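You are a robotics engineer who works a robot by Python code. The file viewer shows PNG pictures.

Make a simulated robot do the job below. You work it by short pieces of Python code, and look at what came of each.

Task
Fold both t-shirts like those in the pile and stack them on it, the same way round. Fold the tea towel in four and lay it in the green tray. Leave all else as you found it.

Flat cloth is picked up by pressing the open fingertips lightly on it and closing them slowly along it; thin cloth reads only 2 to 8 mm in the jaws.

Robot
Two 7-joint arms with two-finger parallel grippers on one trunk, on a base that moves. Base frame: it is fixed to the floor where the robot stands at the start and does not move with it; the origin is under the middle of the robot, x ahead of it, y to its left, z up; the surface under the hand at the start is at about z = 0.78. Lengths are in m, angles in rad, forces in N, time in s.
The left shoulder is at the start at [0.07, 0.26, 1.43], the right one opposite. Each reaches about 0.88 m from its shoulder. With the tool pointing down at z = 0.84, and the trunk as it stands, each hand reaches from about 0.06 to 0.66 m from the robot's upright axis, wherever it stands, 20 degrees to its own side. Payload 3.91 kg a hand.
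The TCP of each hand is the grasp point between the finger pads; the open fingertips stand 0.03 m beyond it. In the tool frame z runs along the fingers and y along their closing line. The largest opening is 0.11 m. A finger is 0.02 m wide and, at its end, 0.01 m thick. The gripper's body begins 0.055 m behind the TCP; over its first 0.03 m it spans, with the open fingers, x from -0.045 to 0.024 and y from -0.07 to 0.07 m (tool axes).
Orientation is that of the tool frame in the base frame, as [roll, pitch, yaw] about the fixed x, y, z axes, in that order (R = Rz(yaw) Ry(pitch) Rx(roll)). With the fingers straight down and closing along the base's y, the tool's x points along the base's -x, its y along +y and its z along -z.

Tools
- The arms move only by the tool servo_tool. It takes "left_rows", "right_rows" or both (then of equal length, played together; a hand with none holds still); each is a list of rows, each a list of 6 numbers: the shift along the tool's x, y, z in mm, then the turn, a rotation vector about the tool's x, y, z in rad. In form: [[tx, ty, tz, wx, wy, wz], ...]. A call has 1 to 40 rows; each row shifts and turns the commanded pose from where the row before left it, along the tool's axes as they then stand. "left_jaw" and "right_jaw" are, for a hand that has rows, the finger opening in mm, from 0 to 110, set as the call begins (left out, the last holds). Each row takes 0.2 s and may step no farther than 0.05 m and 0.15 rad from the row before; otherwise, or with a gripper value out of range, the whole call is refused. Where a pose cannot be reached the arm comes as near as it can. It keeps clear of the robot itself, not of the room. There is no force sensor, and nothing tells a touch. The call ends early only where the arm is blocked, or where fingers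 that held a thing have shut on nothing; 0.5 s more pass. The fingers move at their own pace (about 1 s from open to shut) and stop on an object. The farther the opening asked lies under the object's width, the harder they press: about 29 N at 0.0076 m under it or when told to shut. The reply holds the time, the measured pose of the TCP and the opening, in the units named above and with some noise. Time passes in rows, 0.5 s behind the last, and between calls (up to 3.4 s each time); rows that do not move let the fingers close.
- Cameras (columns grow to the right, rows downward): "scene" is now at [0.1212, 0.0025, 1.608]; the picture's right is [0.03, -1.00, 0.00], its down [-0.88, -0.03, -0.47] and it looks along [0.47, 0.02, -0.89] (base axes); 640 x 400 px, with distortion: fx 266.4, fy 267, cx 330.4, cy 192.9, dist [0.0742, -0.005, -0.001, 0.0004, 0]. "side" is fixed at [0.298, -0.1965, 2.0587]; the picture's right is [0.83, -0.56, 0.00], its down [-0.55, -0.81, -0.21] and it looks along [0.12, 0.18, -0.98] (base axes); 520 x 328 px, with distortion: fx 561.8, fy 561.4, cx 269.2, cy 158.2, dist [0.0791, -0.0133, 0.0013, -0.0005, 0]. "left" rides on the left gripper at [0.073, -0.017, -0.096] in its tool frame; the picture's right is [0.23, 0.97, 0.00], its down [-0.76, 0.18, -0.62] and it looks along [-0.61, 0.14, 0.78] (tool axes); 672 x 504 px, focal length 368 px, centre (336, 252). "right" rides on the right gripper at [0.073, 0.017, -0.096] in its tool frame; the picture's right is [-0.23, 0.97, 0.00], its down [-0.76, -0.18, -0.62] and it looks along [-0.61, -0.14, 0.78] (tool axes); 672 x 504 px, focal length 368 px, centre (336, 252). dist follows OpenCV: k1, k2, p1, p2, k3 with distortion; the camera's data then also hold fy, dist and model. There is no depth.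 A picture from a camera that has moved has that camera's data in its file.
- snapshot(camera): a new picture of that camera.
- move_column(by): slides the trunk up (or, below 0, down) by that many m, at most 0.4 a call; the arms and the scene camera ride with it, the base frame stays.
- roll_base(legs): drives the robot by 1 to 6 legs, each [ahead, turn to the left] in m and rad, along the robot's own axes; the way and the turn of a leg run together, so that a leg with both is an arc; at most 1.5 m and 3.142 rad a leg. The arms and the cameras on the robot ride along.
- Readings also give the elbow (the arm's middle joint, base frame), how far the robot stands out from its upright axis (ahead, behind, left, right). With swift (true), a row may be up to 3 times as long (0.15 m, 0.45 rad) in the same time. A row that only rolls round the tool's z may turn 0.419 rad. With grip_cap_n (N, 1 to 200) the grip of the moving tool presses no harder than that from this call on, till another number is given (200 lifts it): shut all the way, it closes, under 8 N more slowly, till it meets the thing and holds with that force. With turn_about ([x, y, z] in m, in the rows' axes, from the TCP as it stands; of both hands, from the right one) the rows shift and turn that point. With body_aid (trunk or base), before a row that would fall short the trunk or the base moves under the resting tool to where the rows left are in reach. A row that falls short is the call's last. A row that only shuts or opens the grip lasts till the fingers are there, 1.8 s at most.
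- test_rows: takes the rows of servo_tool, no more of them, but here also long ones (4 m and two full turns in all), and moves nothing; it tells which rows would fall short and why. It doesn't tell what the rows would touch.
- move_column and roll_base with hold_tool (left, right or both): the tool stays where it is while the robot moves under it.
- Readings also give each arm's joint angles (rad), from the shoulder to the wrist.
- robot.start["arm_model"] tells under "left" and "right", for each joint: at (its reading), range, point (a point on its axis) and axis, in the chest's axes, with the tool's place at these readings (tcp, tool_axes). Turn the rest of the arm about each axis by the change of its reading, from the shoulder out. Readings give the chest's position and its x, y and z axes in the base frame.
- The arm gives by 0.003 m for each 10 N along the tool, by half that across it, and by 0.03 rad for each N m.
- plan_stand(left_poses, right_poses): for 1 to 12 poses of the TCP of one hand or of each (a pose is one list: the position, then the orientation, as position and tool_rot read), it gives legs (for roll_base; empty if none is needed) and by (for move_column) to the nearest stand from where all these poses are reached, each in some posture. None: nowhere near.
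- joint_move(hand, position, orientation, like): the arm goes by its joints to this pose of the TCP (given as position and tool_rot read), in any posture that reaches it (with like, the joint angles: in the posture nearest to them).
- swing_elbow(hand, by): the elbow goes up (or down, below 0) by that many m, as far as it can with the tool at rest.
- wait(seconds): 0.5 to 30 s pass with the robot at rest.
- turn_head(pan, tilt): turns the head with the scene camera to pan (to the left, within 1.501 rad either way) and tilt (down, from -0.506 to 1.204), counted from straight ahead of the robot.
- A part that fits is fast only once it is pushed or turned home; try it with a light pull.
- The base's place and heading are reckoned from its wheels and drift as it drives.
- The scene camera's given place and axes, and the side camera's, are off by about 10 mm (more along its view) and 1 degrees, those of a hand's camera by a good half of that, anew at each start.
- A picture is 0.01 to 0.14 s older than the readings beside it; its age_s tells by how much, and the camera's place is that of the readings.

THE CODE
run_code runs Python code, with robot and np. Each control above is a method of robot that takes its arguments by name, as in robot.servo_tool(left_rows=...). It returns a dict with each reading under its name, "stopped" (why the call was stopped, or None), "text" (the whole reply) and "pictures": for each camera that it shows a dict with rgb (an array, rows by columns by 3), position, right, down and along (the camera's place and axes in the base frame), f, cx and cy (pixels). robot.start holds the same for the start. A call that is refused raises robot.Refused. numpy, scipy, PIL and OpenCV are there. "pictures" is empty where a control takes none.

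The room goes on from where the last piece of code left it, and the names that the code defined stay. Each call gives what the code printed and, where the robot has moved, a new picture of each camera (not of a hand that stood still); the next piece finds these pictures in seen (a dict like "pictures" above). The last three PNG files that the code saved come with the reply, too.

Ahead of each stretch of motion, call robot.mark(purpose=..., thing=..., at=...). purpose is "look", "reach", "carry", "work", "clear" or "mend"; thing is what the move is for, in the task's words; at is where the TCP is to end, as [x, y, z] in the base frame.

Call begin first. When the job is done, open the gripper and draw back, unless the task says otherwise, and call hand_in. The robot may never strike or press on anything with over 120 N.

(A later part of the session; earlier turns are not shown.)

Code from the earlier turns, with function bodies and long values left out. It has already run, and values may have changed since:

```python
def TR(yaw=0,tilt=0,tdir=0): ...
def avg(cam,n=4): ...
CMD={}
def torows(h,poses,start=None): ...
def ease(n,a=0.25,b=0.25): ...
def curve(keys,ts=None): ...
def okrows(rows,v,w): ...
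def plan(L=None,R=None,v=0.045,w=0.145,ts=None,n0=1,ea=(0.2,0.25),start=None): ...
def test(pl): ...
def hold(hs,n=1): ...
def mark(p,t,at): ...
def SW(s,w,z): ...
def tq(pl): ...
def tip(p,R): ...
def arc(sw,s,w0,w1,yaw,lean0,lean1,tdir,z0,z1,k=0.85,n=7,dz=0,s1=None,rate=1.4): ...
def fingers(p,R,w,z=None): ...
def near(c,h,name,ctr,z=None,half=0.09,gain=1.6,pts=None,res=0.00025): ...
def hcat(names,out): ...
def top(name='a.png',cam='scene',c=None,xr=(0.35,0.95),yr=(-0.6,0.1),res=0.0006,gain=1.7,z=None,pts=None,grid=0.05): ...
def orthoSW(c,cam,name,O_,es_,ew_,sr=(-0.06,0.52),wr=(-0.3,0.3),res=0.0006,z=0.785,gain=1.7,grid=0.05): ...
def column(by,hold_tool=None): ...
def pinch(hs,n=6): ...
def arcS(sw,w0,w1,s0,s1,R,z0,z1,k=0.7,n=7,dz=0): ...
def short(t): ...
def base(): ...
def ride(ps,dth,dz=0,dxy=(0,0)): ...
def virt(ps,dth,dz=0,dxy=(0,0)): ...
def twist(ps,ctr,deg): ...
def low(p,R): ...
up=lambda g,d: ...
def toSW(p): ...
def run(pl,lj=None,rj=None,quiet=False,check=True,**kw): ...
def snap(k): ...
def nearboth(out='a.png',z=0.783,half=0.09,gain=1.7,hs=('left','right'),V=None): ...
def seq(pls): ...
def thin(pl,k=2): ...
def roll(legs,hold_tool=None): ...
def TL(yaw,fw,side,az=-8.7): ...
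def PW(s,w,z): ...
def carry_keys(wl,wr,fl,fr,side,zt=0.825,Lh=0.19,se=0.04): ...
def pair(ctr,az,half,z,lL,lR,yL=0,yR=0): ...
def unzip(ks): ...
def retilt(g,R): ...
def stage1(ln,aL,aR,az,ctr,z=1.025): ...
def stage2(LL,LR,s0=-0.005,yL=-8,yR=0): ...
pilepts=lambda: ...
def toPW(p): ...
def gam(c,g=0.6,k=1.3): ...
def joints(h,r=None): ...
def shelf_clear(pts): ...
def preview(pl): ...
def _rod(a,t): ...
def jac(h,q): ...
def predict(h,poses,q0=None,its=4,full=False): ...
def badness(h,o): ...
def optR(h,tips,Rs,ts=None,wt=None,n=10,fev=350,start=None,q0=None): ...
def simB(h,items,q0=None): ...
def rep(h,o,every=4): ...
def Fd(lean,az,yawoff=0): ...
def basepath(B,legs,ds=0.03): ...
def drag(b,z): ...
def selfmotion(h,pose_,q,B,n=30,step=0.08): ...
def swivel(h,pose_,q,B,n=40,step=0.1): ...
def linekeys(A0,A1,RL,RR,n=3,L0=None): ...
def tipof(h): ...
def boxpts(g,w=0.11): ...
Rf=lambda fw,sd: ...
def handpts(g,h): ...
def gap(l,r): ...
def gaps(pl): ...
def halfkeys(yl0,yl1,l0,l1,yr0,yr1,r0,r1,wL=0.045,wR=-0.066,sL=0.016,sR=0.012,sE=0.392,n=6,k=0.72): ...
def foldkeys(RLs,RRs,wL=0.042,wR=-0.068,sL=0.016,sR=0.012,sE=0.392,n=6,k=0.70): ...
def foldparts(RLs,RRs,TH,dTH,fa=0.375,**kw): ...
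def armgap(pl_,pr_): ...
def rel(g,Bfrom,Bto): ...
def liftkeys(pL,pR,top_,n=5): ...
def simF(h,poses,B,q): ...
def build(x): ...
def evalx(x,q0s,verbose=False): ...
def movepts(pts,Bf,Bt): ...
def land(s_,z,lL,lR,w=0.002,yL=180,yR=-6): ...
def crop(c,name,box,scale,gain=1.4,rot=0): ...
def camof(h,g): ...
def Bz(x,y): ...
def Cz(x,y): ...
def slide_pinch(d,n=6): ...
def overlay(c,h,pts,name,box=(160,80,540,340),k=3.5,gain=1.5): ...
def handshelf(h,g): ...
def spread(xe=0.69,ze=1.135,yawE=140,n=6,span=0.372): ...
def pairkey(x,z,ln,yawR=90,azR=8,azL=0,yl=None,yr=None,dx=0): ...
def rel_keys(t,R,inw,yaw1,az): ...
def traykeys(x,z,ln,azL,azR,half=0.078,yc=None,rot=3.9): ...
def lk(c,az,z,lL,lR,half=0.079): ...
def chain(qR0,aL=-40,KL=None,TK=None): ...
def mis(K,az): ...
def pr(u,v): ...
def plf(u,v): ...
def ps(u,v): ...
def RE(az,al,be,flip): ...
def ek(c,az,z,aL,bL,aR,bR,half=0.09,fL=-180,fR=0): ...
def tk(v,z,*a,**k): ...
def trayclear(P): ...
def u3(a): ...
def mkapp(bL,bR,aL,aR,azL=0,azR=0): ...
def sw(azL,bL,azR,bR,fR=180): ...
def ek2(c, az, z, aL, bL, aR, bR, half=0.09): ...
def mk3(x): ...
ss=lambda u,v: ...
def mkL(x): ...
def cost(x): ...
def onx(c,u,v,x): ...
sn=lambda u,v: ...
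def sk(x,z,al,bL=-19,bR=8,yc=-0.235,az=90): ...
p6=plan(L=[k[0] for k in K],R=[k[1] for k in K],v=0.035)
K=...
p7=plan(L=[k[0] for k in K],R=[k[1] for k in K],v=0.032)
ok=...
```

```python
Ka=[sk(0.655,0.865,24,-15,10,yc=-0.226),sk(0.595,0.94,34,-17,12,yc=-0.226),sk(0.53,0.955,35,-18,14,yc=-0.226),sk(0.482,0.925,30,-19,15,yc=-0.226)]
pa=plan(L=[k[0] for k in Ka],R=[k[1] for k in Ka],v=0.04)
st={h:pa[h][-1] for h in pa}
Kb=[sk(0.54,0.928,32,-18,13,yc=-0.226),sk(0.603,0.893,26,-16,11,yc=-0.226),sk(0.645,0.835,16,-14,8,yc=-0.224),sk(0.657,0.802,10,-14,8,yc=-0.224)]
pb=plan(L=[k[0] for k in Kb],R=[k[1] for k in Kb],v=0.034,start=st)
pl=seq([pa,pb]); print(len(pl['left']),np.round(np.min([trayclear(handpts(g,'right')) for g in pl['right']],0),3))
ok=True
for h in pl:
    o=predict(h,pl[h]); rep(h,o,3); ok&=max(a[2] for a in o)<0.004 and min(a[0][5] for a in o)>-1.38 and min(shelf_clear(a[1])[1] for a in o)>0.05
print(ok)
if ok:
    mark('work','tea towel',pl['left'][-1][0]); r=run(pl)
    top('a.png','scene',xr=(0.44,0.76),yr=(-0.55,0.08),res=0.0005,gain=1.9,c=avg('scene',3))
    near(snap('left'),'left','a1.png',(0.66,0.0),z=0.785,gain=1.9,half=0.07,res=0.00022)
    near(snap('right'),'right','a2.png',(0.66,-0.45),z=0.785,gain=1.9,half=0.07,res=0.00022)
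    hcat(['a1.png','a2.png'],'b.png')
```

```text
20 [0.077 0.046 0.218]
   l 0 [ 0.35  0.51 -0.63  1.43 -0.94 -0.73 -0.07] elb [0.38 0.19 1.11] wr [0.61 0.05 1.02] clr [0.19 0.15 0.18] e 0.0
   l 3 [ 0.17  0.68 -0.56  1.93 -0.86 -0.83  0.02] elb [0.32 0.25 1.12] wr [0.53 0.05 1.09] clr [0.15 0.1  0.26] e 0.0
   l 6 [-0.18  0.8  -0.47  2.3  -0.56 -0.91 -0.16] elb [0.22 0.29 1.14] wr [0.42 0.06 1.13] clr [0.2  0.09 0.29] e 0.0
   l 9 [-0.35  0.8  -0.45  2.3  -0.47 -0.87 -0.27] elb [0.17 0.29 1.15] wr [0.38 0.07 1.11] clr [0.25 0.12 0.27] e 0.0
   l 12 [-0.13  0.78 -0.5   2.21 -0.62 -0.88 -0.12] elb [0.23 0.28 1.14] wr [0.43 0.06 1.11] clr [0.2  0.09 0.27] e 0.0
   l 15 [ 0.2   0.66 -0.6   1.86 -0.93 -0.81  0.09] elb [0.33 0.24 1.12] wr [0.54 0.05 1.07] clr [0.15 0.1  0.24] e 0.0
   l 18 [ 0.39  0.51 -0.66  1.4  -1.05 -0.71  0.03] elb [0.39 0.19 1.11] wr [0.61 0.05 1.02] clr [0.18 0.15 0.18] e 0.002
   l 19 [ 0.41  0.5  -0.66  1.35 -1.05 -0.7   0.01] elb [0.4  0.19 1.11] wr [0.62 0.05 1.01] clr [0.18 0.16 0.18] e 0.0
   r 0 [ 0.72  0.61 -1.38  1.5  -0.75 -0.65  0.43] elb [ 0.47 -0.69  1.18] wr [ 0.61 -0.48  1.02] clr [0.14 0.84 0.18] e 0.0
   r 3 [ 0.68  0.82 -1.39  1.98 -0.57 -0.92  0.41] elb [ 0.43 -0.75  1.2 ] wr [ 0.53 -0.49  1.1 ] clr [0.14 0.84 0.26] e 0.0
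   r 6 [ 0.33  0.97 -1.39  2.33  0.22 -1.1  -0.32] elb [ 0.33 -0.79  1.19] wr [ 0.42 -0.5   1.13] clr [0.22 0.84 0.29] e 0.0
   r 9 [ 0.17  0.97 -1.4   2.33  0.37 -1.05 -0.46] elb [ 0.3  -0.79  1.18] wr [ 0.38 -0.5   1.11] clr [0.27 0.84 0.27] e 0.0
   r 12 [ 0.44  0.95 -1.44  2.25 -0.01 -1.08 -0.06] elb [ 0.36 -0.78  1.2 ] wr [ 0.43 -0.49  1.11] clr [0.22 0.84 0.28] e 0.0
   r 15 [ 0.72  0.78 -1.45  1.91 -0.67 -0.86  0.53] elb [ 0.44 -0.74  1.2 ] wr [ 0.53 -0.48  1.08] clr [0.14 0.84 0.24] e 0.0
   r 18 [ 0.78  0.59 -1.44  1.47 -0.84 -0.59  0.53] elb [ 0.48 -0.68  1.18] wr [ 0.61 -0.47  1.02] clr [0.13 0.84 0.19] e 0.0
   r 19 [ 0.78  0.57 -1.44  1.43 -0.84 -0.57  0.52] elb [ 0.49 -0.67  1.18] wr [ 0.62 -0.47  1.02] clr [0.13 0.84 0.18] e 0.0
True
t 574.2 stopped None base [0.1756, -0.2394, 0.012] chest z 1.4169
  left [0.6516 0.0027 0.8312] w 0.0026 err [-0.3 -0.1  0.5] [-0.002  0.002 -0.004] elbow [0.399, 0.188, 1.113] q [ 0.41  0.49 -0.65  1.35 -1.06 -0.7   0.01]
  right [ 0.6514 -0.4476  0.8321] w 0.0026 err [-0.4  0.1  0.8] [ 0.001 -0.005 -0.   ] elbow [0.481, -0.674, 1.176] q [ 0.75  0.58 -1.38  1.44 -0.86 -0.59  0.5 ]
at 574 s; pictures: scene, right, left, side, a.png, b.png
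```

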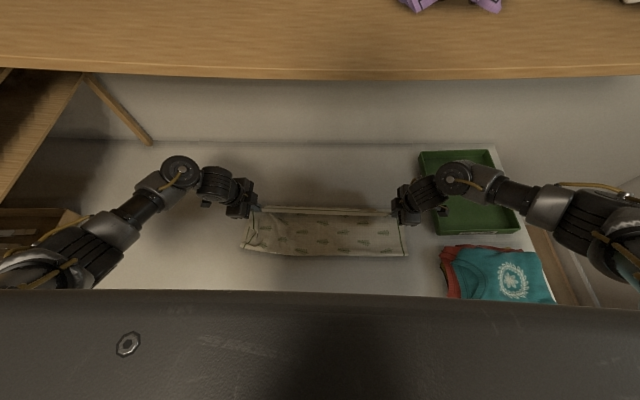

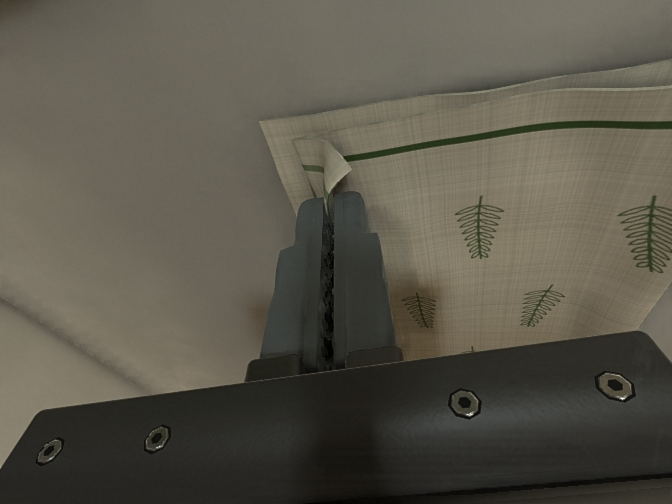

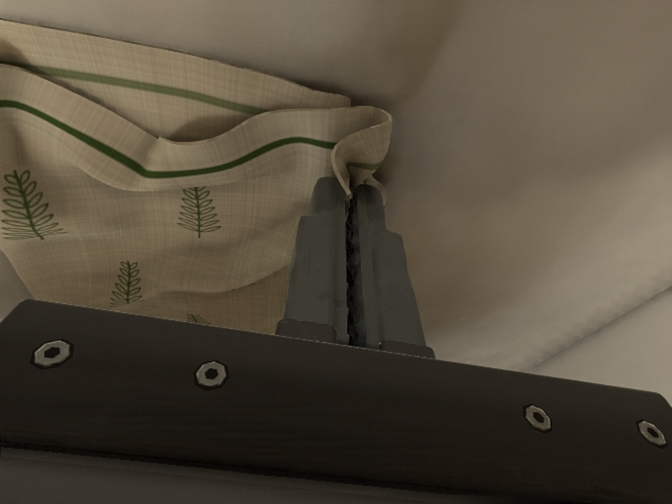

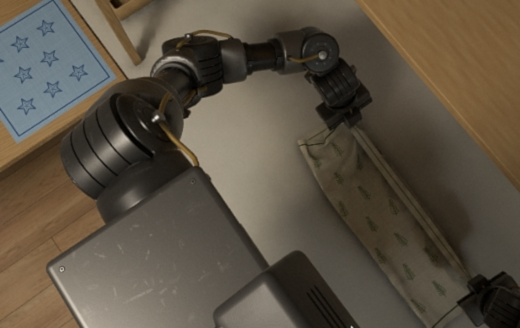

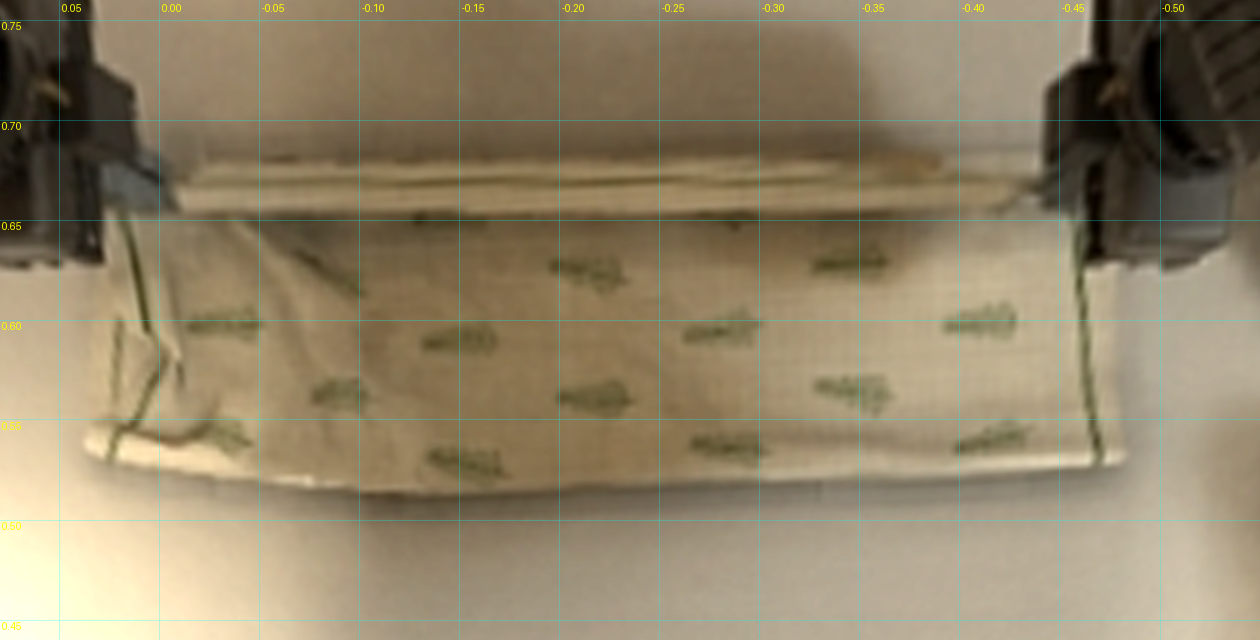

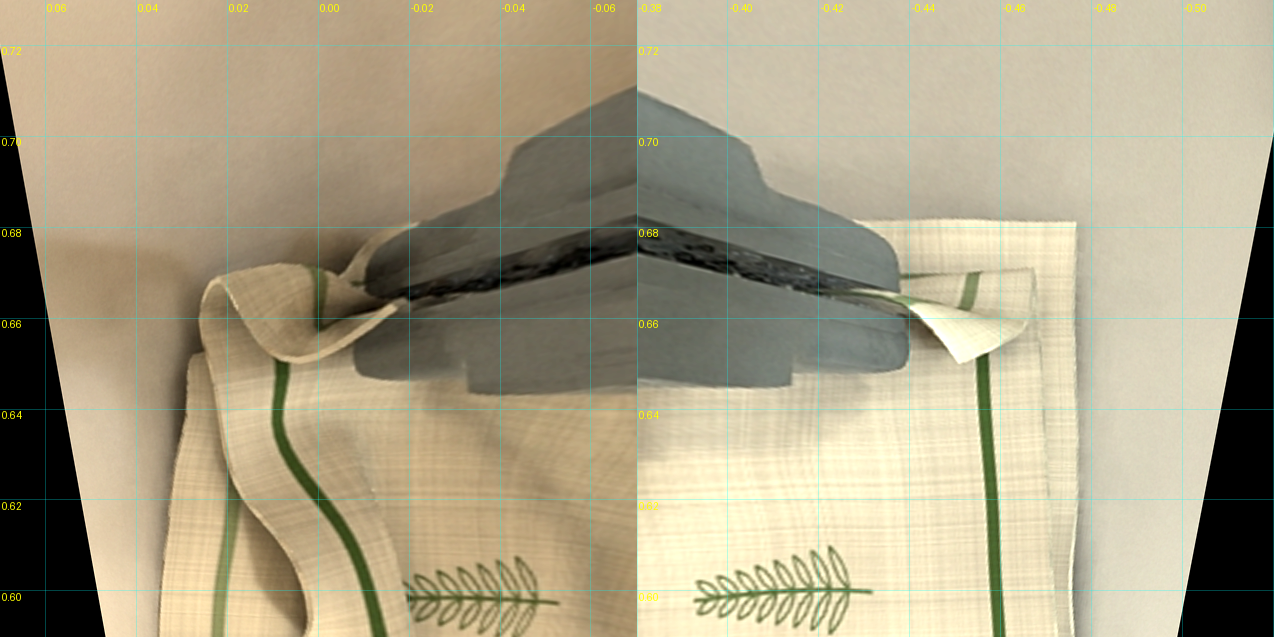

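```python
Ka=[sk(0.64,0.865,20,-12,10,yc=-0.225),sk(0.58,0.925,30,-12,12,yc=-0.225),sk(0.515,0.93,31,-12,14,yc=-0.225),sk(0.462,0.892,25,-12,15,yc=-0.226)]
pa=plan(L=[k[0] for k in Ka],R=[k[1] for k in Ka],v=0.04)
st={h:pa[h][-1] for h in pa}
Kb=[sk(0.52,0.895,26,-10,13,yc=-0.226),sk(0.575,0.868,20,-9,11,yc=-0.226),sk(0.612,0.825,12,-8,8,yc=-0.226),sk(0.622,0.802,8,-8,8,yc=-0.226)]
pb=plan(L=[k[0] for k in Kb],R=[k[1] for k in Kb],v=0.03,start=st)
pl=seq([pa,pb]); print(len(pl['left']),np.round(np.min([trayclear(handpts(g,'right')) for g in pl['right']],0),3))
ok=True
for h in pl:
    o=predict(h,pl[h]); rep(h,o,5); ok&=max(a[2] for a in o)<0.004 and min(a[0][5] for a in o)>-1.38 and min(shelf_clear(a[1])[1] for a in o)>0.05
ok&=min(trayclear(handpts(g,'right'))[1] for g in pl['right'])>0.025
print(ok)
if ok:
    mark('mend','tea towel',pl['left'][-1][0]); r=run(pl)
    top('a.png','scene',xr=(0.44,0.76),yr=(-0.55,0.08),res=0.0005,gain=1.9,c=avg('scene',3))
    near(snap('left'),'left','a1.png',(0.63,0.0),z=0.785,gain=1.9,half=0.07,res=0.00022)
    near(snap('right'),'right','a2.png',(0.63,-0.45),z=0.785,gain=1.9,half=0.07,res=0.00022)
    hcat(['a1.png','a2.png'],'b.png')
```

```text
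20 [0.083 0.024 0.221]
   l 0 [ 0.39  0.51 -0.65  1.41 -1.06 -0.73  0.03] elb [0.39 0.19 1.11] wr [0.61 0.05 1.02] clr [0.18 0.15 0.19] e 0.001
   l 5 [-0.03  0.75 -0.55  2.22 -0.75 -1.05  0.02] elb [0.26 0.27 1.13] wr [0.44 0.04 1.11] clr [0.18 0.08 0.28] e 0.001
   l 10 [-0.32  0.72 -0.51  2.26 -0.48 -1.06 -0.28] elb [0.17 0.26 1.13] wr [0.38 0.04 1.09] clr [0.26 0.14 0.25] e 0.001
   l 15 [ 0.19  0.61 -0.61  1.89 -1.1  -0.99  0.25] elb [0.32 0.23 1.11] wr [0.51 0.03 1.07] clr [0.16 0.12 0.23] e 0.0
   l 19 [ 0.36  0.48 -0.65  1.46 -1.15 -0.88  0.14] elb [0.38 0.18 1.1 ] wr [0.59 0.02 1.02] clr [0.19 0.17 0.18] e 0.0
   r 0 [ 0.75  0.6  -1.38  1.48 -0.86 -0.61  0.51] elb [ 0.48 -0.68  1.18] wr [ 0.61 -0.48  1.03] clr [0.13 0.84 0.19] e 0.0
   r 5 [ 0.49  0.94 -1.4   2.24 -0.23 -1.07  0.13] elb [ 0.37 -0.78  1.2 ] wr [ 0.44 -0.49  1.11] clr [0.2  0.84 0.28] e 0.002
   r 10 [ 0.24  0.96 -1.43  2.25  0.13 -1.02 -0.2 ] elb [ 0.31 -0.79  1.18] wr [ 0.38 -0.5   1.09] clr [0.28 0.84 0.25] e 0.001
   r 15 [ 0.65  0.78 -1.41  1.93 -0.73 -0.85  0.56] elb [ 0.43 -0.74  1.19] wr [ 0.51 -0.49  1.07] clr [0.15 0.84 0.23] e 0.0
   r 19 [ 0.73  0.61 -1.4   1.52 -0.89 -0.61  0.56] elb [ 0.47 -0.69  1.18] wr [ 0.59 -0.48  1.02] clr [0.14 0.84 0.18] e 0.0
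False
at 574 s; pictures: none, as the robot has not moved
```

```python
Kb=[sk(0.52,0.895,26,-10,11,yc=-0.226),sk(0.575,0.868,20,-9,7,yc=-0.226),sk(0.612,0.825,12,-8,3,yc=-0.226),sk(0.622,0.802,8,-8,2,yc=-0.226)]
pb=plan(L=[k[0] for k in Kb],R=[k[1] for k in Kb],v=0.03,start=st)
pl=seq([pa,pb]); cl_=np.min([trayclear(handpts(g,'right')) for g in pl['right']],0); print(len(pl['left']),np.round(cl_,3)); preview(pl)
if cl_[1]>0.028:
    mark('mend','tea towel',pl['left'][-1][0]); r=run(pl)
    top('a.png','scene',xr=(0.44,0.76),yr=(-0.55,0.08),res=0.0005,gain=1.9,c=avg('scene',3))
    near(snap('left'),'left','a1.png',(0.63,0.0),z=0.785,gain=1.9,half=0.07,res=0.00022)
    near(snap('right'),'right','a2.png',(0.63,-0.45),z=0.785,gain=1.9,half=0.07,res=0.00022)
    hcat(['a1.png','a2.png'],'b.png')
```

```text
20 [0.085 0.034 0.221]
  left q [ 0.36  0.48 -0.65  1.46 -1.15 -0.88  0.14] elbow [0.38 0.18 1.1 ] clear shelf/rack/table [0.135 0.084 0.183] q6 min -1.09
  right q [ 0.73  0.55 -1.39  1.5  -1.01 -0.72  0.65] elbow [ 0.48 -0.67  1.17] clear shelf/rack/table [0.129 0.817 0.185] q6 min -1.09
t 578.6 stopped None base [0.1756, -0.2394, 0.012] chest z 1.4168
  left [ 0.6178 -0.0017  0.8313] w 0.0026 err [-0.1  0.6 -0.1] [-0.002 -0.004 -0.005] elbow [0.38, 0.181, 1.1] q [ 0.34  0.47 -0.62  1.46 -1.15 -0.89  0.12]
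  right [ 0.6181 -0.4462  0.8322] w 0.0026 err [0.3 0.3 0.5] [-0.002  0.002  0.002] elbow [0.478, -0.665, 1.167] q [ 0.72  0.55 -1.36  1.5  -1.02 -0.74  0.64]
at 579 s; pictures: scene, right, left, side, a.png, b.png
```

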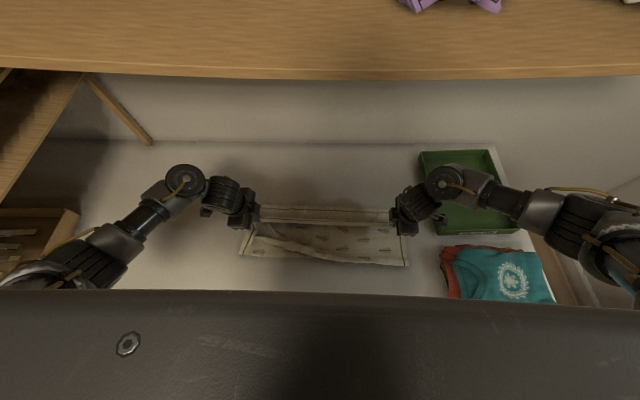

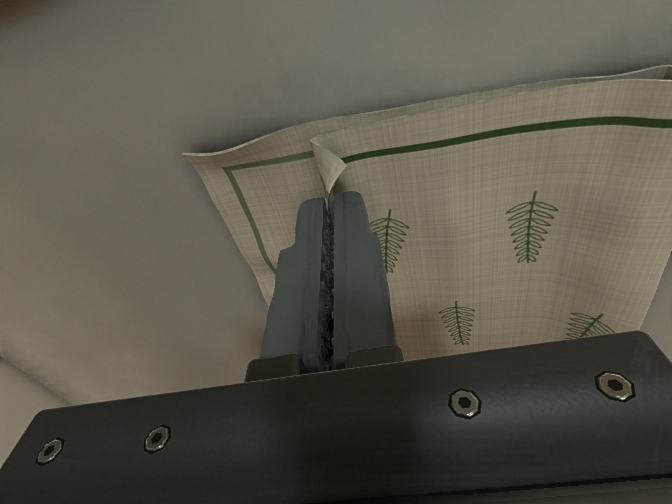

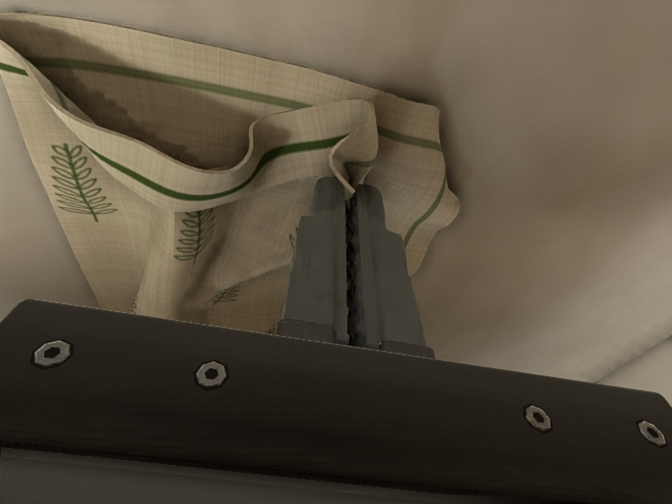

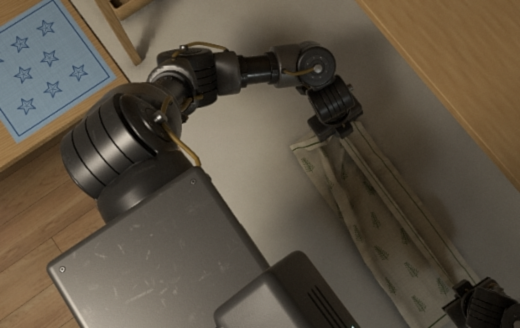

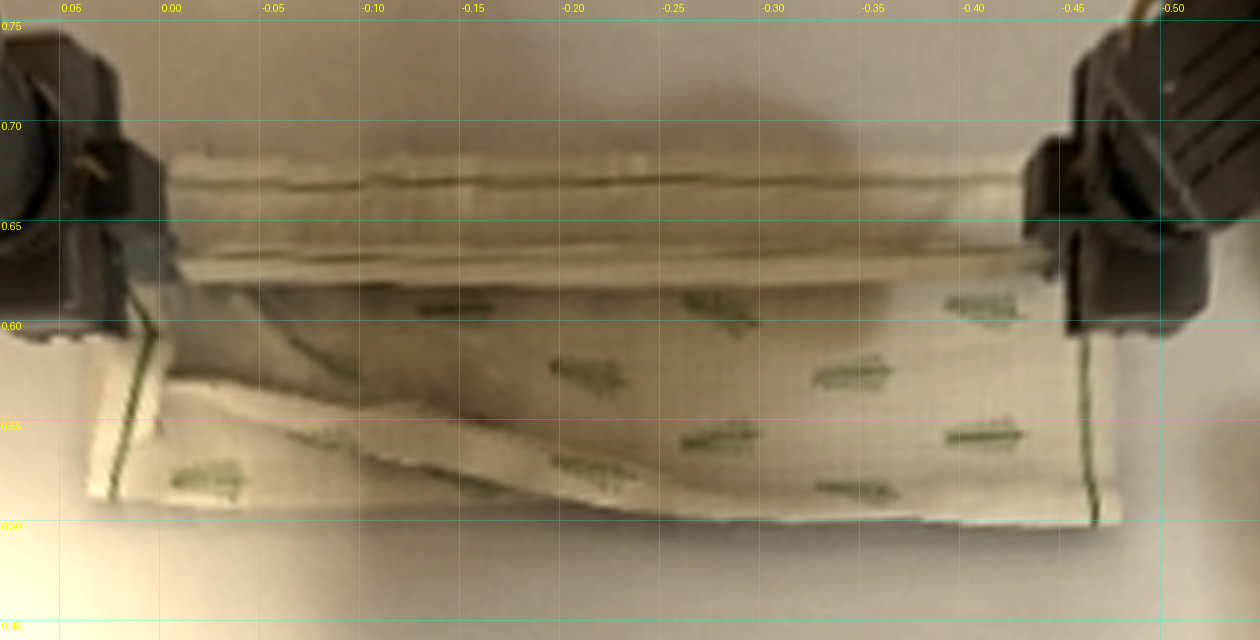

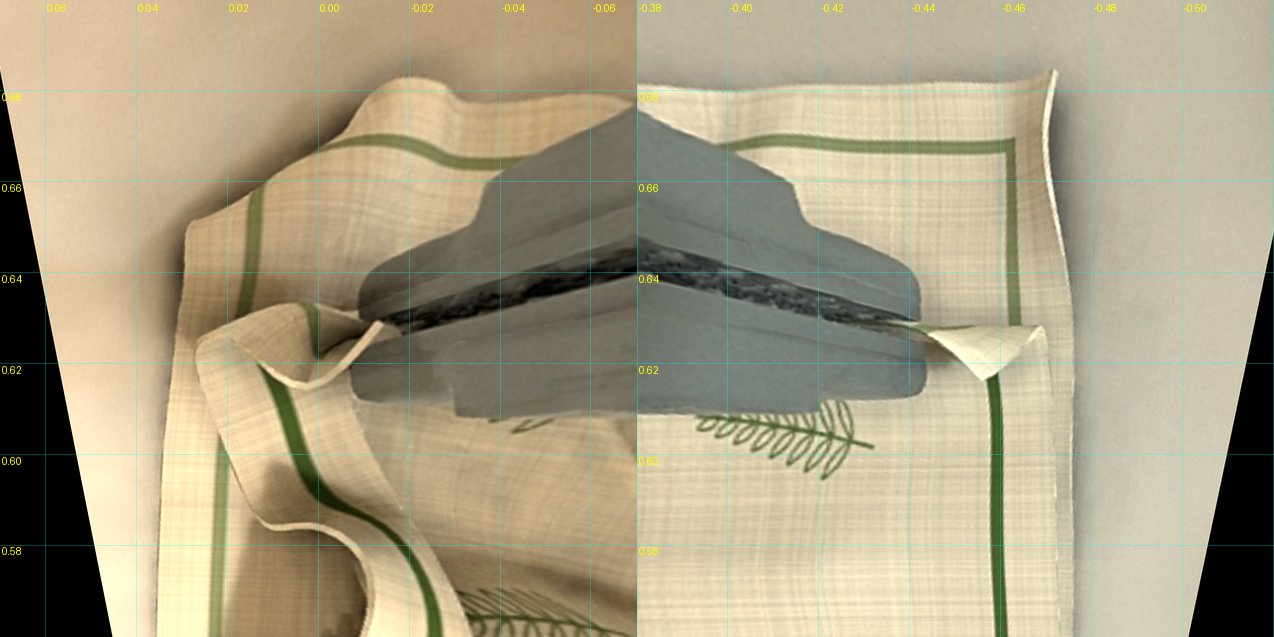

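```python
gL=tip((0.651,-0.006,0.802),RE(87,10,-12,-180)); gR=tip((0.630,-0.4445,0.802),RE(87,8,3,0))
pl=plan(L=[gL],R=[gR],n0=4)
mark('work','tea towel',gL[0]); r=run(pl)
top('a.png','scene',xr=(0.44,0.76),yr=(-0.55,0.08),res=0.0005,gain=1.9,c=avg('scene',3))
```

```text
t 580.1 stopped None base [0.1756, -0.2394, 0.012] chest z 1.4168
  left [0.6467 0.0008 0.831 ] w 0.0026 err [0.5 0.3 0.1] [ 0.002 -0.001 -0.001] elbow [0.394, 0.183, 1.107] q [ 0.39  0.48 -0.62  1.36 -1.08 -0.76 -0.04]
  right [ 0.6255 -0.4462  0.8317] w 0.0026 err [-0.3 -0.4  0. ] [-0.001  0.002  0.003] elbow [0.478, -0.664, 1.166] q [ 0.72  0.55 -1.35  1.48 -1.01 -0.72  0.66]
at 580 s; pictures: scene, right, left, side, a.png
```

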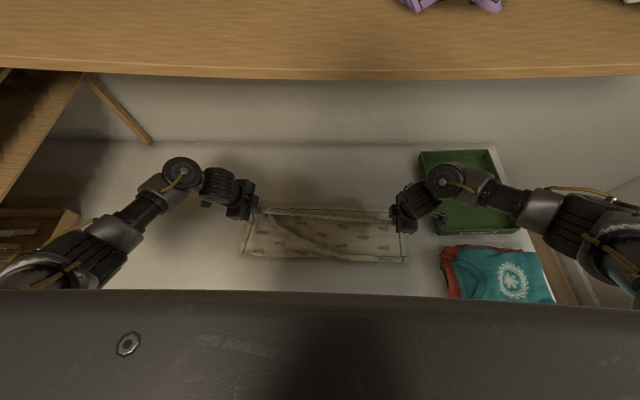

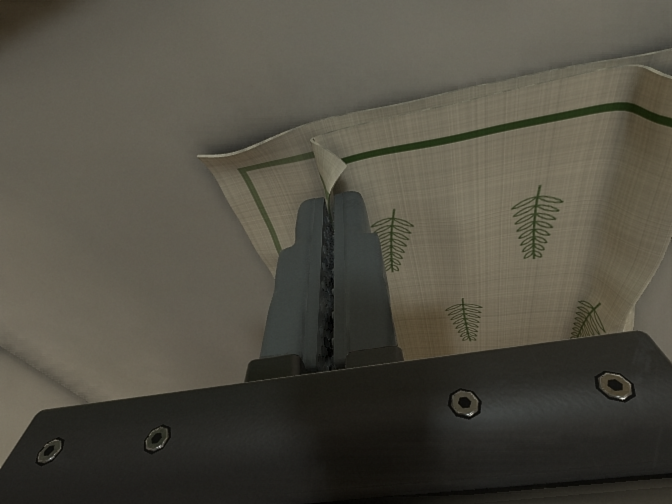

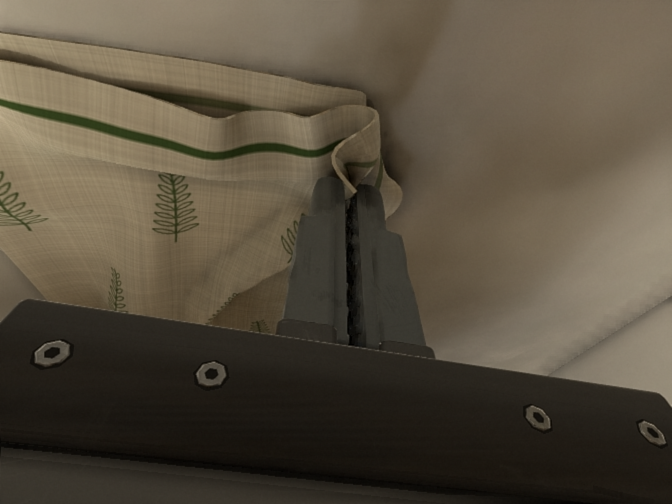

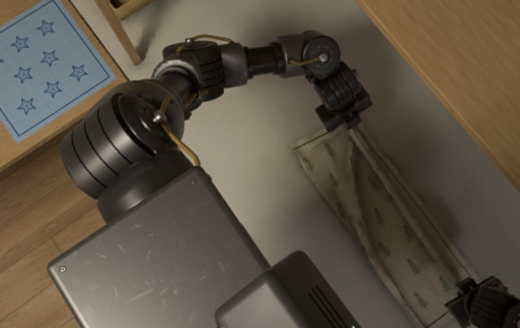

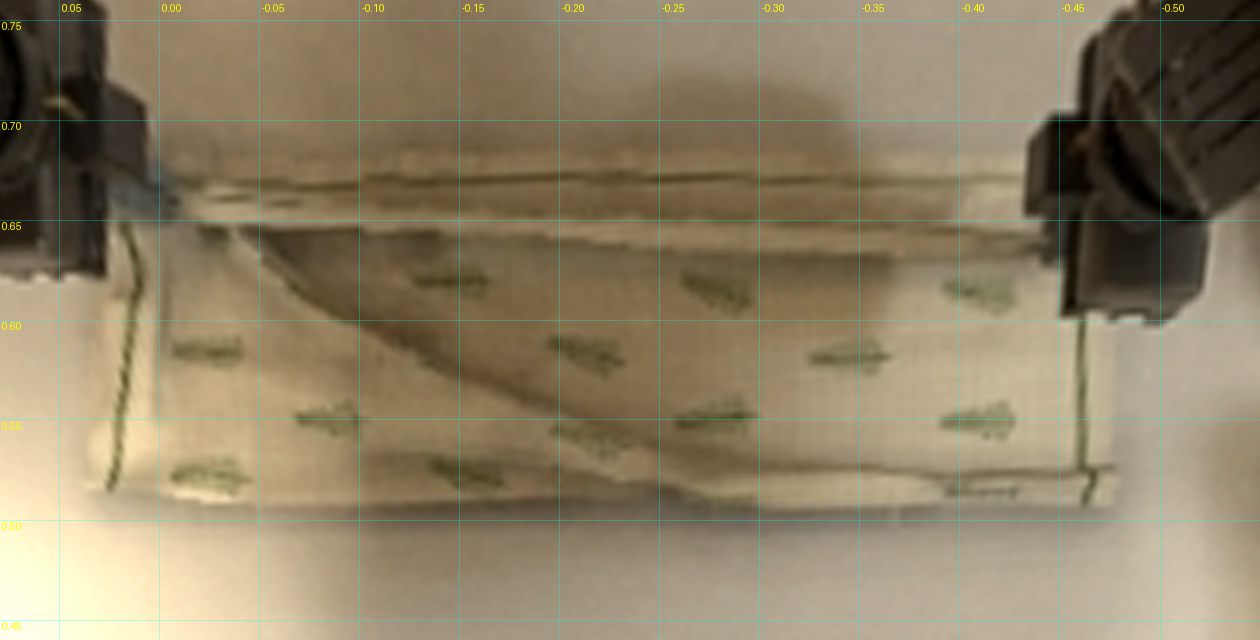

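```python
gL=tip((0.649,-0.018,0.802),RE(87,10,-12,-180)); gR=tip((0.632,-0.4572,0.802),RE(87,8,1,0))
pl=plan(L=[gL],R=[gR],n0=3); print(trayclear(handpts(gR,'right')))
mark('work','tea towel',gL[0]); r=run(pl)
top('a.png','scene',xr=(0.44,0.76),yr=(-0.55,0.08),res=0.0005,gain=1.9,c=avg('scene',3))
```

```text
(np.float64(0.09549036781497859), np.float64(0.036011358975654724), np.float64(0.2384199658958026))
t 581.1 stopped None base [0.1756, -0.2394, 0.012] chest z 1.4164
  left [ 0.6437 -0.0112  0.8309] w 0.0026 err [-0.5  0.3  0. ] [ 0.002 -0.003 -0.001] elbow [0.394, 0.177, 1.104] q [ 0.38  0.46 -0.63  1.38 -1.08 -0.79 -0.02]
  right [ 0.6273 -0.4576  0.8323] w 0.0026 err [-0.5 -0.1  0.6] [ 0.006 -0.004  0.003] elbow [0.481, -0.667, 1.171] q [ 0.74  0.56 -1.38  1.48 -1.02 -0.72  0.68]
at 581 s; pictures: scene, right, left, side, a.png
```

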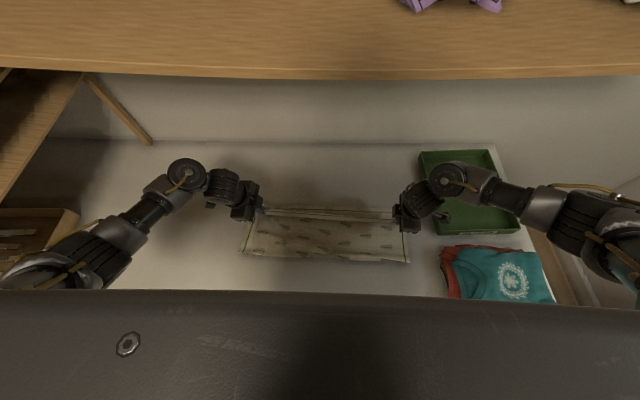

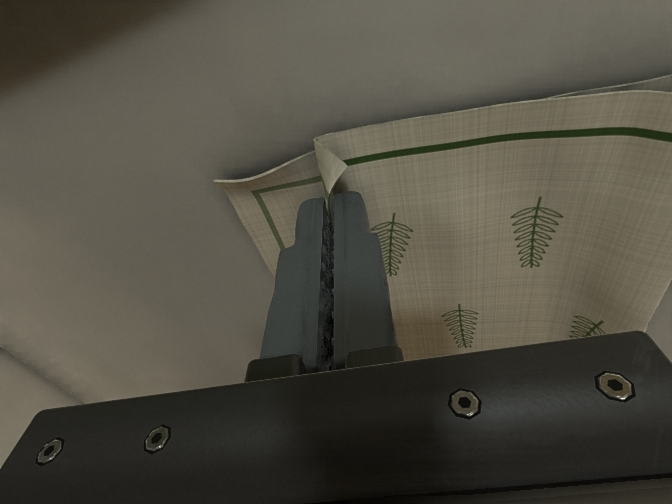

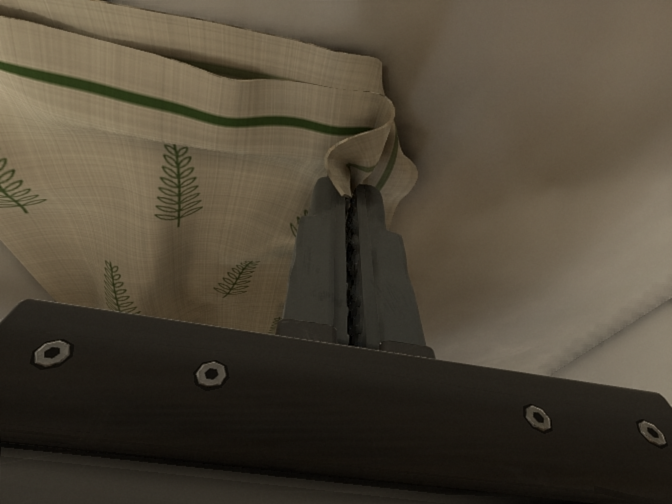

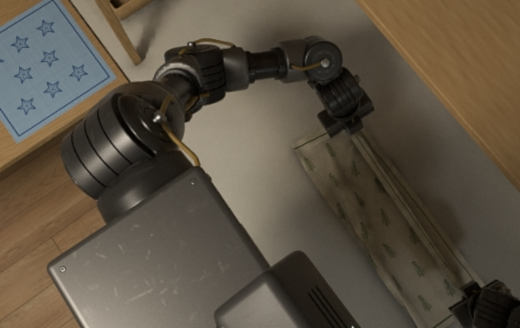

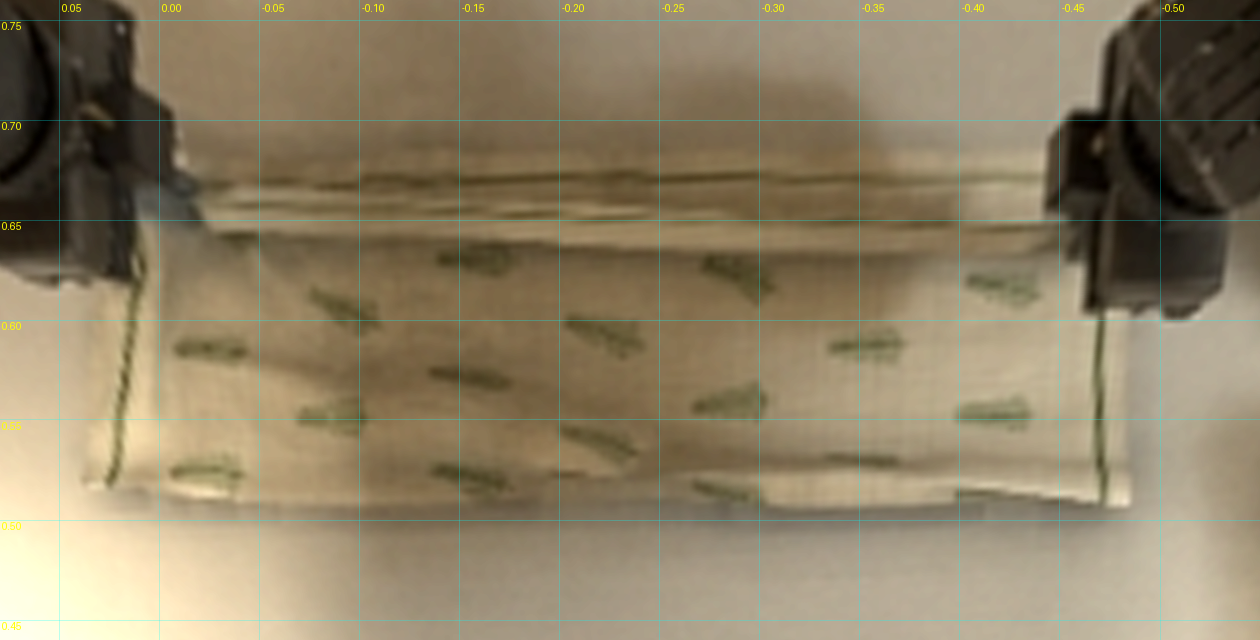

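```python
L0,R0_=CMD['left'],CMD['right']
L=[(L0[0]+[0.012,0,0.003],L0[1]),(L0[0]+[0.02,0,0.035],L0[1]),tip((0.655,-0.03,0.875),TR(-82,20,-35))]
R=[(R0_[0]+[0.012,0,0.003],R0_[1]),(R0_[0]+[0.02,0,0.035],R0_[1]),tip((0.655,-0.445,0.875),TR(100,14,15))]
pl=plan(L=L,R=R,ts=[0,0.4,0.7,1],n0=9); preview(pl)
mark('clear','tea towel',L[-1][0]); r=run(pl,lj=40,rj=40,grip_cap_n=200)
cn=avg('scene',3); cs=avg('side',3)
top('a.png','scene',xr=(0.44,0.76),yr=(-0.55,0.08),res=0.0005,gain=1.9,c=cn)
top('b.png','side',xr=(0.44,0.76),yr=(-0.55,0.08),res=0.0005,gain=1.9,c=cs)
```

```text
left q [ 0.36  0.46 -0.52  1.67 -1.28 -0.94  0.41] elbow [0.39 0.18 1.1 ] clear shelf/rack/table [0.132 0.168 0.179] q6 min -0.94
  right q [ 0.84  0.61 -1.36  1.69 -1.13 -0.75  0.63] elbow [ 0.5  -0.69  1.2 ] clear shelf/rack/table [0.088 0.823 0.185] q6 min -0.75
t 583.6 stopped None base [0.1756, -0.2394, 0.012] chest z 1.4164
  left [ 0.6463 -0.0229  0.9033] w 0.0396 err [-0.3  1.2  0.1] [0.001 0.001 0.003] elbow [0.3871, 0.183, 1.104] q [ 0.36  0.47 -0.53  1.67 -1.28 -0.94  0.42]
  right [ 0.6474 -0.4468  0.9043] w 0.0405 err [-0.6  0.1  0.2] [-0.005  0.002 -0.002] elbow [0.497, -0.685, 1.202] q [ 0.84  0.61 -1.35  1.69 -1.15 -0.75  0.64]
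at 584 s; pictures: scene, right, left, side, a.png, b.png
```

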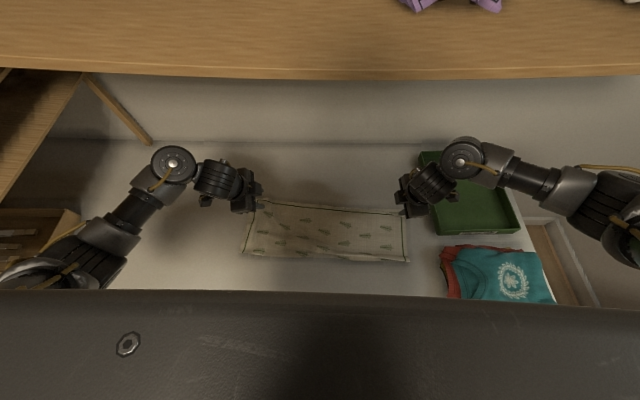

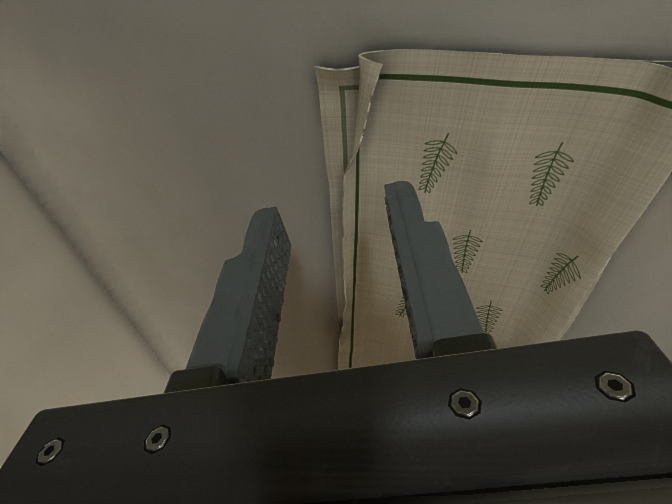

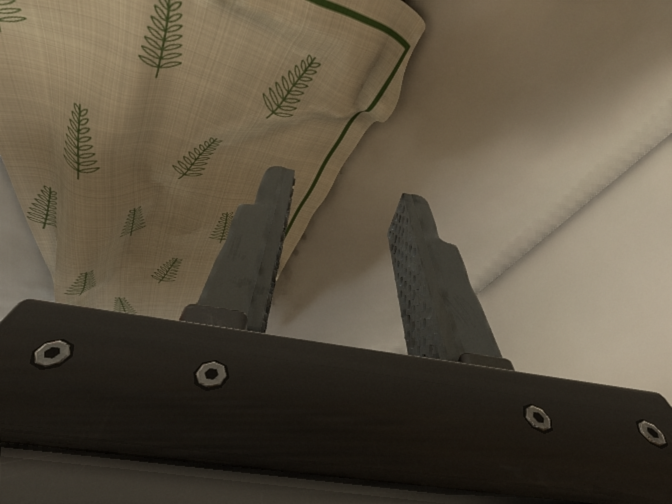

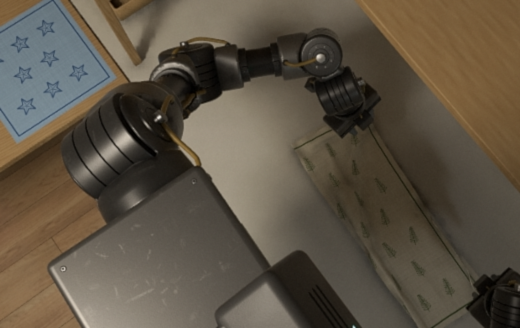

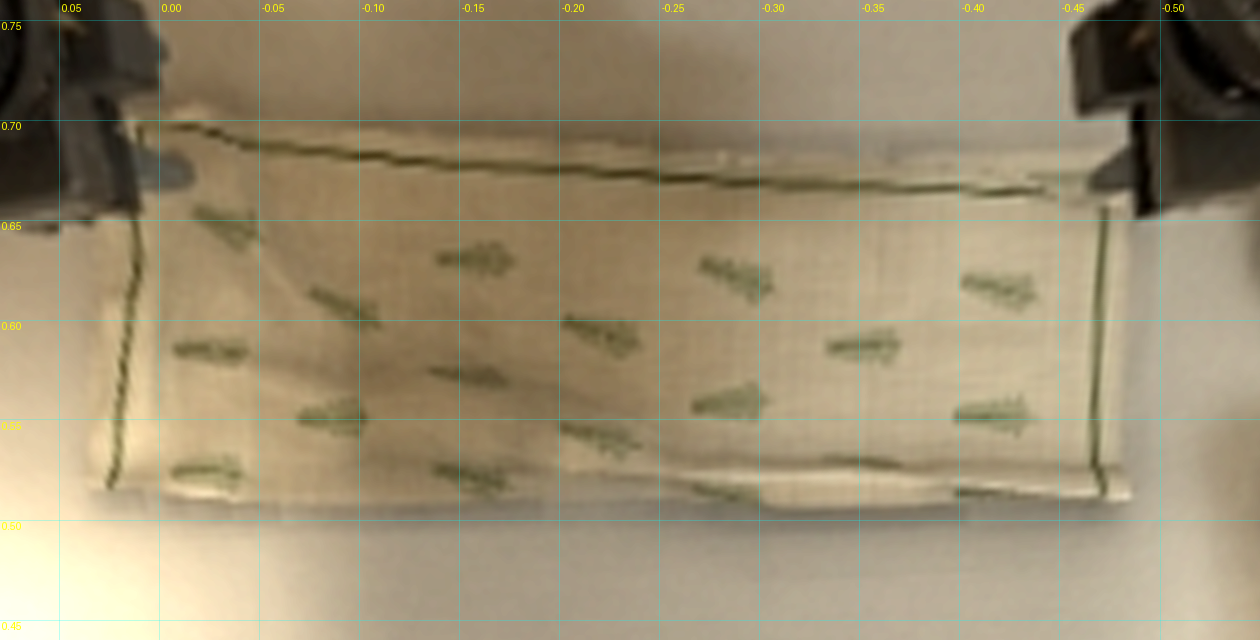

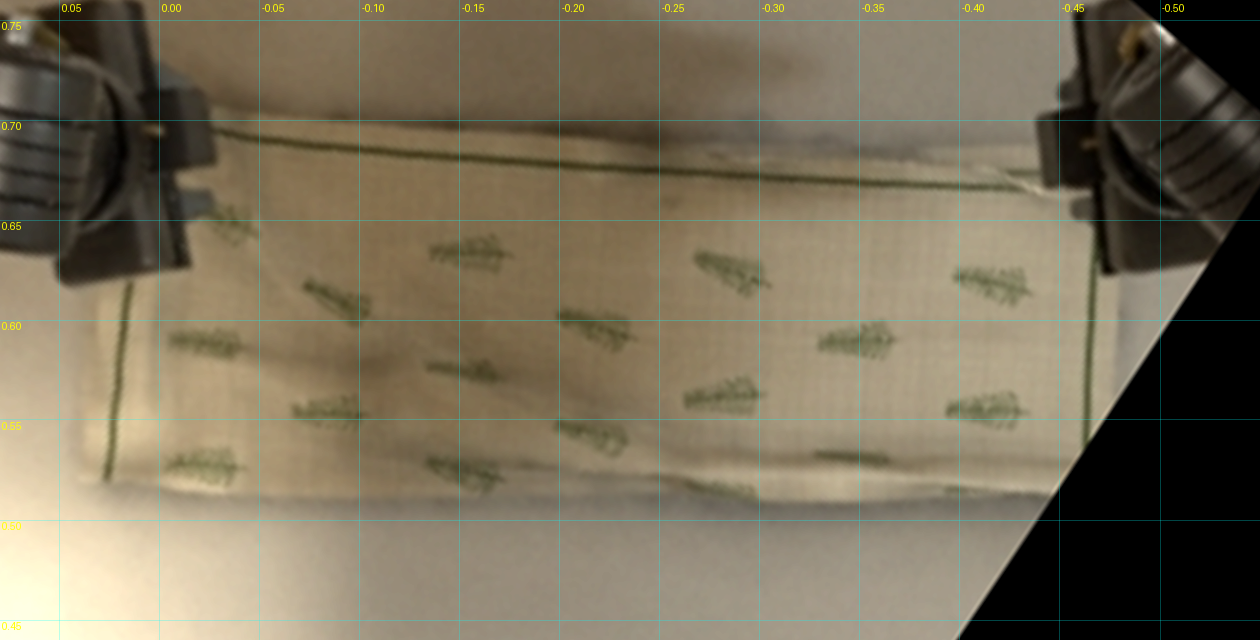

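```python
B2=(*base(),1.4168)
YM=-0.224
finL=low((0.523,YM,0.781),RE(0,0,20,0)); finR=low((0.653,YM,0.781),RE(0,0,4,180))
print('tips',finL[0]+0.03*finL[1][:,2],finR[0]+0.03*finR[1][:,2],'gap',gap(finL,finR))
gL=tip((0.53,YM+0.005,0.835),RE(0,14,22,0)); gR=tip((0.66,YM-0.005,0.835),RE(0,-8,6,180))
L=[tip((0.58,-0.13,0.865),TR(-42,28,-38)),gL]; R=[tip((0.665,-0.32,0.862),TR(140,16,35)),gR]
p8=plan(L=L,R=R,ts=[0,0.5,1]); print(len(p8['left']),gaps(p8).min())
qf={}
for h,f_ in (('left',finL),('right',finR)):
    o=predict(h,p8[h]+curve([p8[h][-1],f_])(np.linspace(0.2,1,5))); rep(h,o,4); qf[h]=o[-1][0]
```

```text
tips [ 0.5324 -0.224   0.7844] [ 0.663  -0.224   0.7817] gap 0.06586976410704122
14 0.064
   l 0 [ 0.35  0.46 -0.53  1.68 -1.28 -0.94  0.44] elb [0.39 0.18 1.1 ] wr [0.59 0.01 1.08] clr [0.13 0.17 0.25] e 0.0
   l 4 [ 0.15  0.36 -0.48  1.84 -1.1  -1.07  0.72] elb [0.32 0.15 1.07] wr [ 0.53 -0.04  1.07] clr [0.18 0.2  0.23] e 0.0
   l 8 [-0.03  0.27 -0.66  1.9  -0.4  -1.2   0.71] elb [0.26 0.11 1.05] wr [ 0.47 -0.11  1.05] clr [0.24 0.24 0.21] e 0.0
   l 12 [ 0.02  0.22 -0.99  1.82  0.2  -1.22  0.84] elb [0.26 0.08 1.04] wr [ 0.45 -0.17  1.03] clr [0.27 0.26 0.19] e 0.0
   l 16 [ 0.15  0.19 -1.21  1.65  0.39 -1.3   0.85] elb [0.31 0.07 1.04] wr [ 0.45 -0.2   1.01] clr [0.28 0.28 0.17] e 0.0
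   l 18 [ 0.21  0.14 -1.3   1.53  0.44 -1.34  0.86] elb [0.33 0.05 1.05] wr [ 0.46 -0.22  0.99] clr [0.27 0.3  0.15] e 0.0
   r 0 [ 0.84  0.6  -1.36  1.69 -1.13 -0.75  0.61] elb [ 0.5  -0.68  1.2 ] wr [ 0.6  -0.45  1.09] clr [0.09 0.82 0.25] e 0.0
   r 4 [ 0.89  0.44 -1.46  1.59 -1.06 -0.73  0.23] elb [ 0.53 -0.63  1.2 ] wr [ 0.61 -0.39  1.08] clr [0.09 0.75 0.24] e 0.0
   r 8 [ 0.96  0.24 -1.59  1.41 -1.01 -0.62 -0.21] elb [ 0.56 -0.55  1.2 ] wr [ 0.62 -0.32  1.07] clr [0.07 0.68 0.23] e 0.0
   r 12 [ 1.01  0.06 -1.7   1.19 -1.   -0.48 -0.55] elb [ 0.57 -0.49  1.21] wr [ 0.64 -0.26  1.05] clr [0.05 0.63 0.22] e 0.0
   r 16 [ 0.98 -0.06 -1.75  0.94 -1.   -0.43 -0.63] elb [ 0.56 -0.44  1.2 ] wr [ 0.64 -0.24  1.02] clr [0.07 0.6  0.19] e 0.001
   r 18 [ 0.95 -0.17 -1.79  0.72 -0.99 -0.37 -0.71] elb [ 0.54 -0.4   1.2 ] wr [ 0.65 -0.22  1.  ] clr [0.08 0.59 0.17] e 0.0
at 584 s; pictures: none, as the robot has not moved
```

```python
gL=tip((0.526,YM+0.004,0.83),RE(0,12,22,0)); gR=tip((0.655,YM-0.004,0.83),RE(0,-7,8,180))
L=[tip((0.578,-0.13,0.862),TR(-42,28,-38)),gL]; R=[tip((0.66,-0.32,0.86),TR(140,18,35)),gR]
p8=plan(L=L,R=R,ts=[0,0.5,1]); print(len(p8['left']),gaps(p8).min()); preview(p8)
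mark('reach','tea towel',gR[0]); r=run(p8,lj=76,rj=76)
near(snap('right'),'right','a1.png',(0.66,YM),z=0.785,gain=1.9,half=0.07,res=0.00022)
near(snap('left'),'left','a2.png',(0.54,YM),z=0.788,gain=1.9,half=0.07,res=0.00022)
hcat(['a1.png','a2.png'],'a.png')
```

```text
14 0.059
  left q [ 0.05  0.22 -1.09  1.79  0.33 -1.25  0.82] elbow [0.28 0.08 1.04] clear shelf/rack/table [0.133 0.168 0.183] q6 min -1.25
  right q [ 1.    0.05 -1.72  1.2  -0.98 -0.53 -0.55] elbow [ 0.56 -0.48  1.21] clear shelf/rack/table [0.06  0.62  0.211] q6 min -0.77
t 586.9 stopped None base [0.1756, -0.2394, 0.012] chest z 1.4172
  left [ 0.5147 -0.2132  0.8568] w 0.0757 err [-0.1  1.  -0.4] [ 0.002 -0.004  0.   ] elbow [0.272, 0.079, 1.043] q [ 0.04  0.22 -1.08  1.78  0.36 -1.24  0.78]
  right [ 0.6505 -0.2316  0.8603] w 0.0765 err [-0.3  0.   0.8] [ 0.    -0.002  0.003] elbow [0.562, -0.482, 1.206] q [ 0.99  0.05 -1.71  1.2  -0.99 -0.54 -0.56]
at 587 s; pictures: scene, right, left, side, a.png
```

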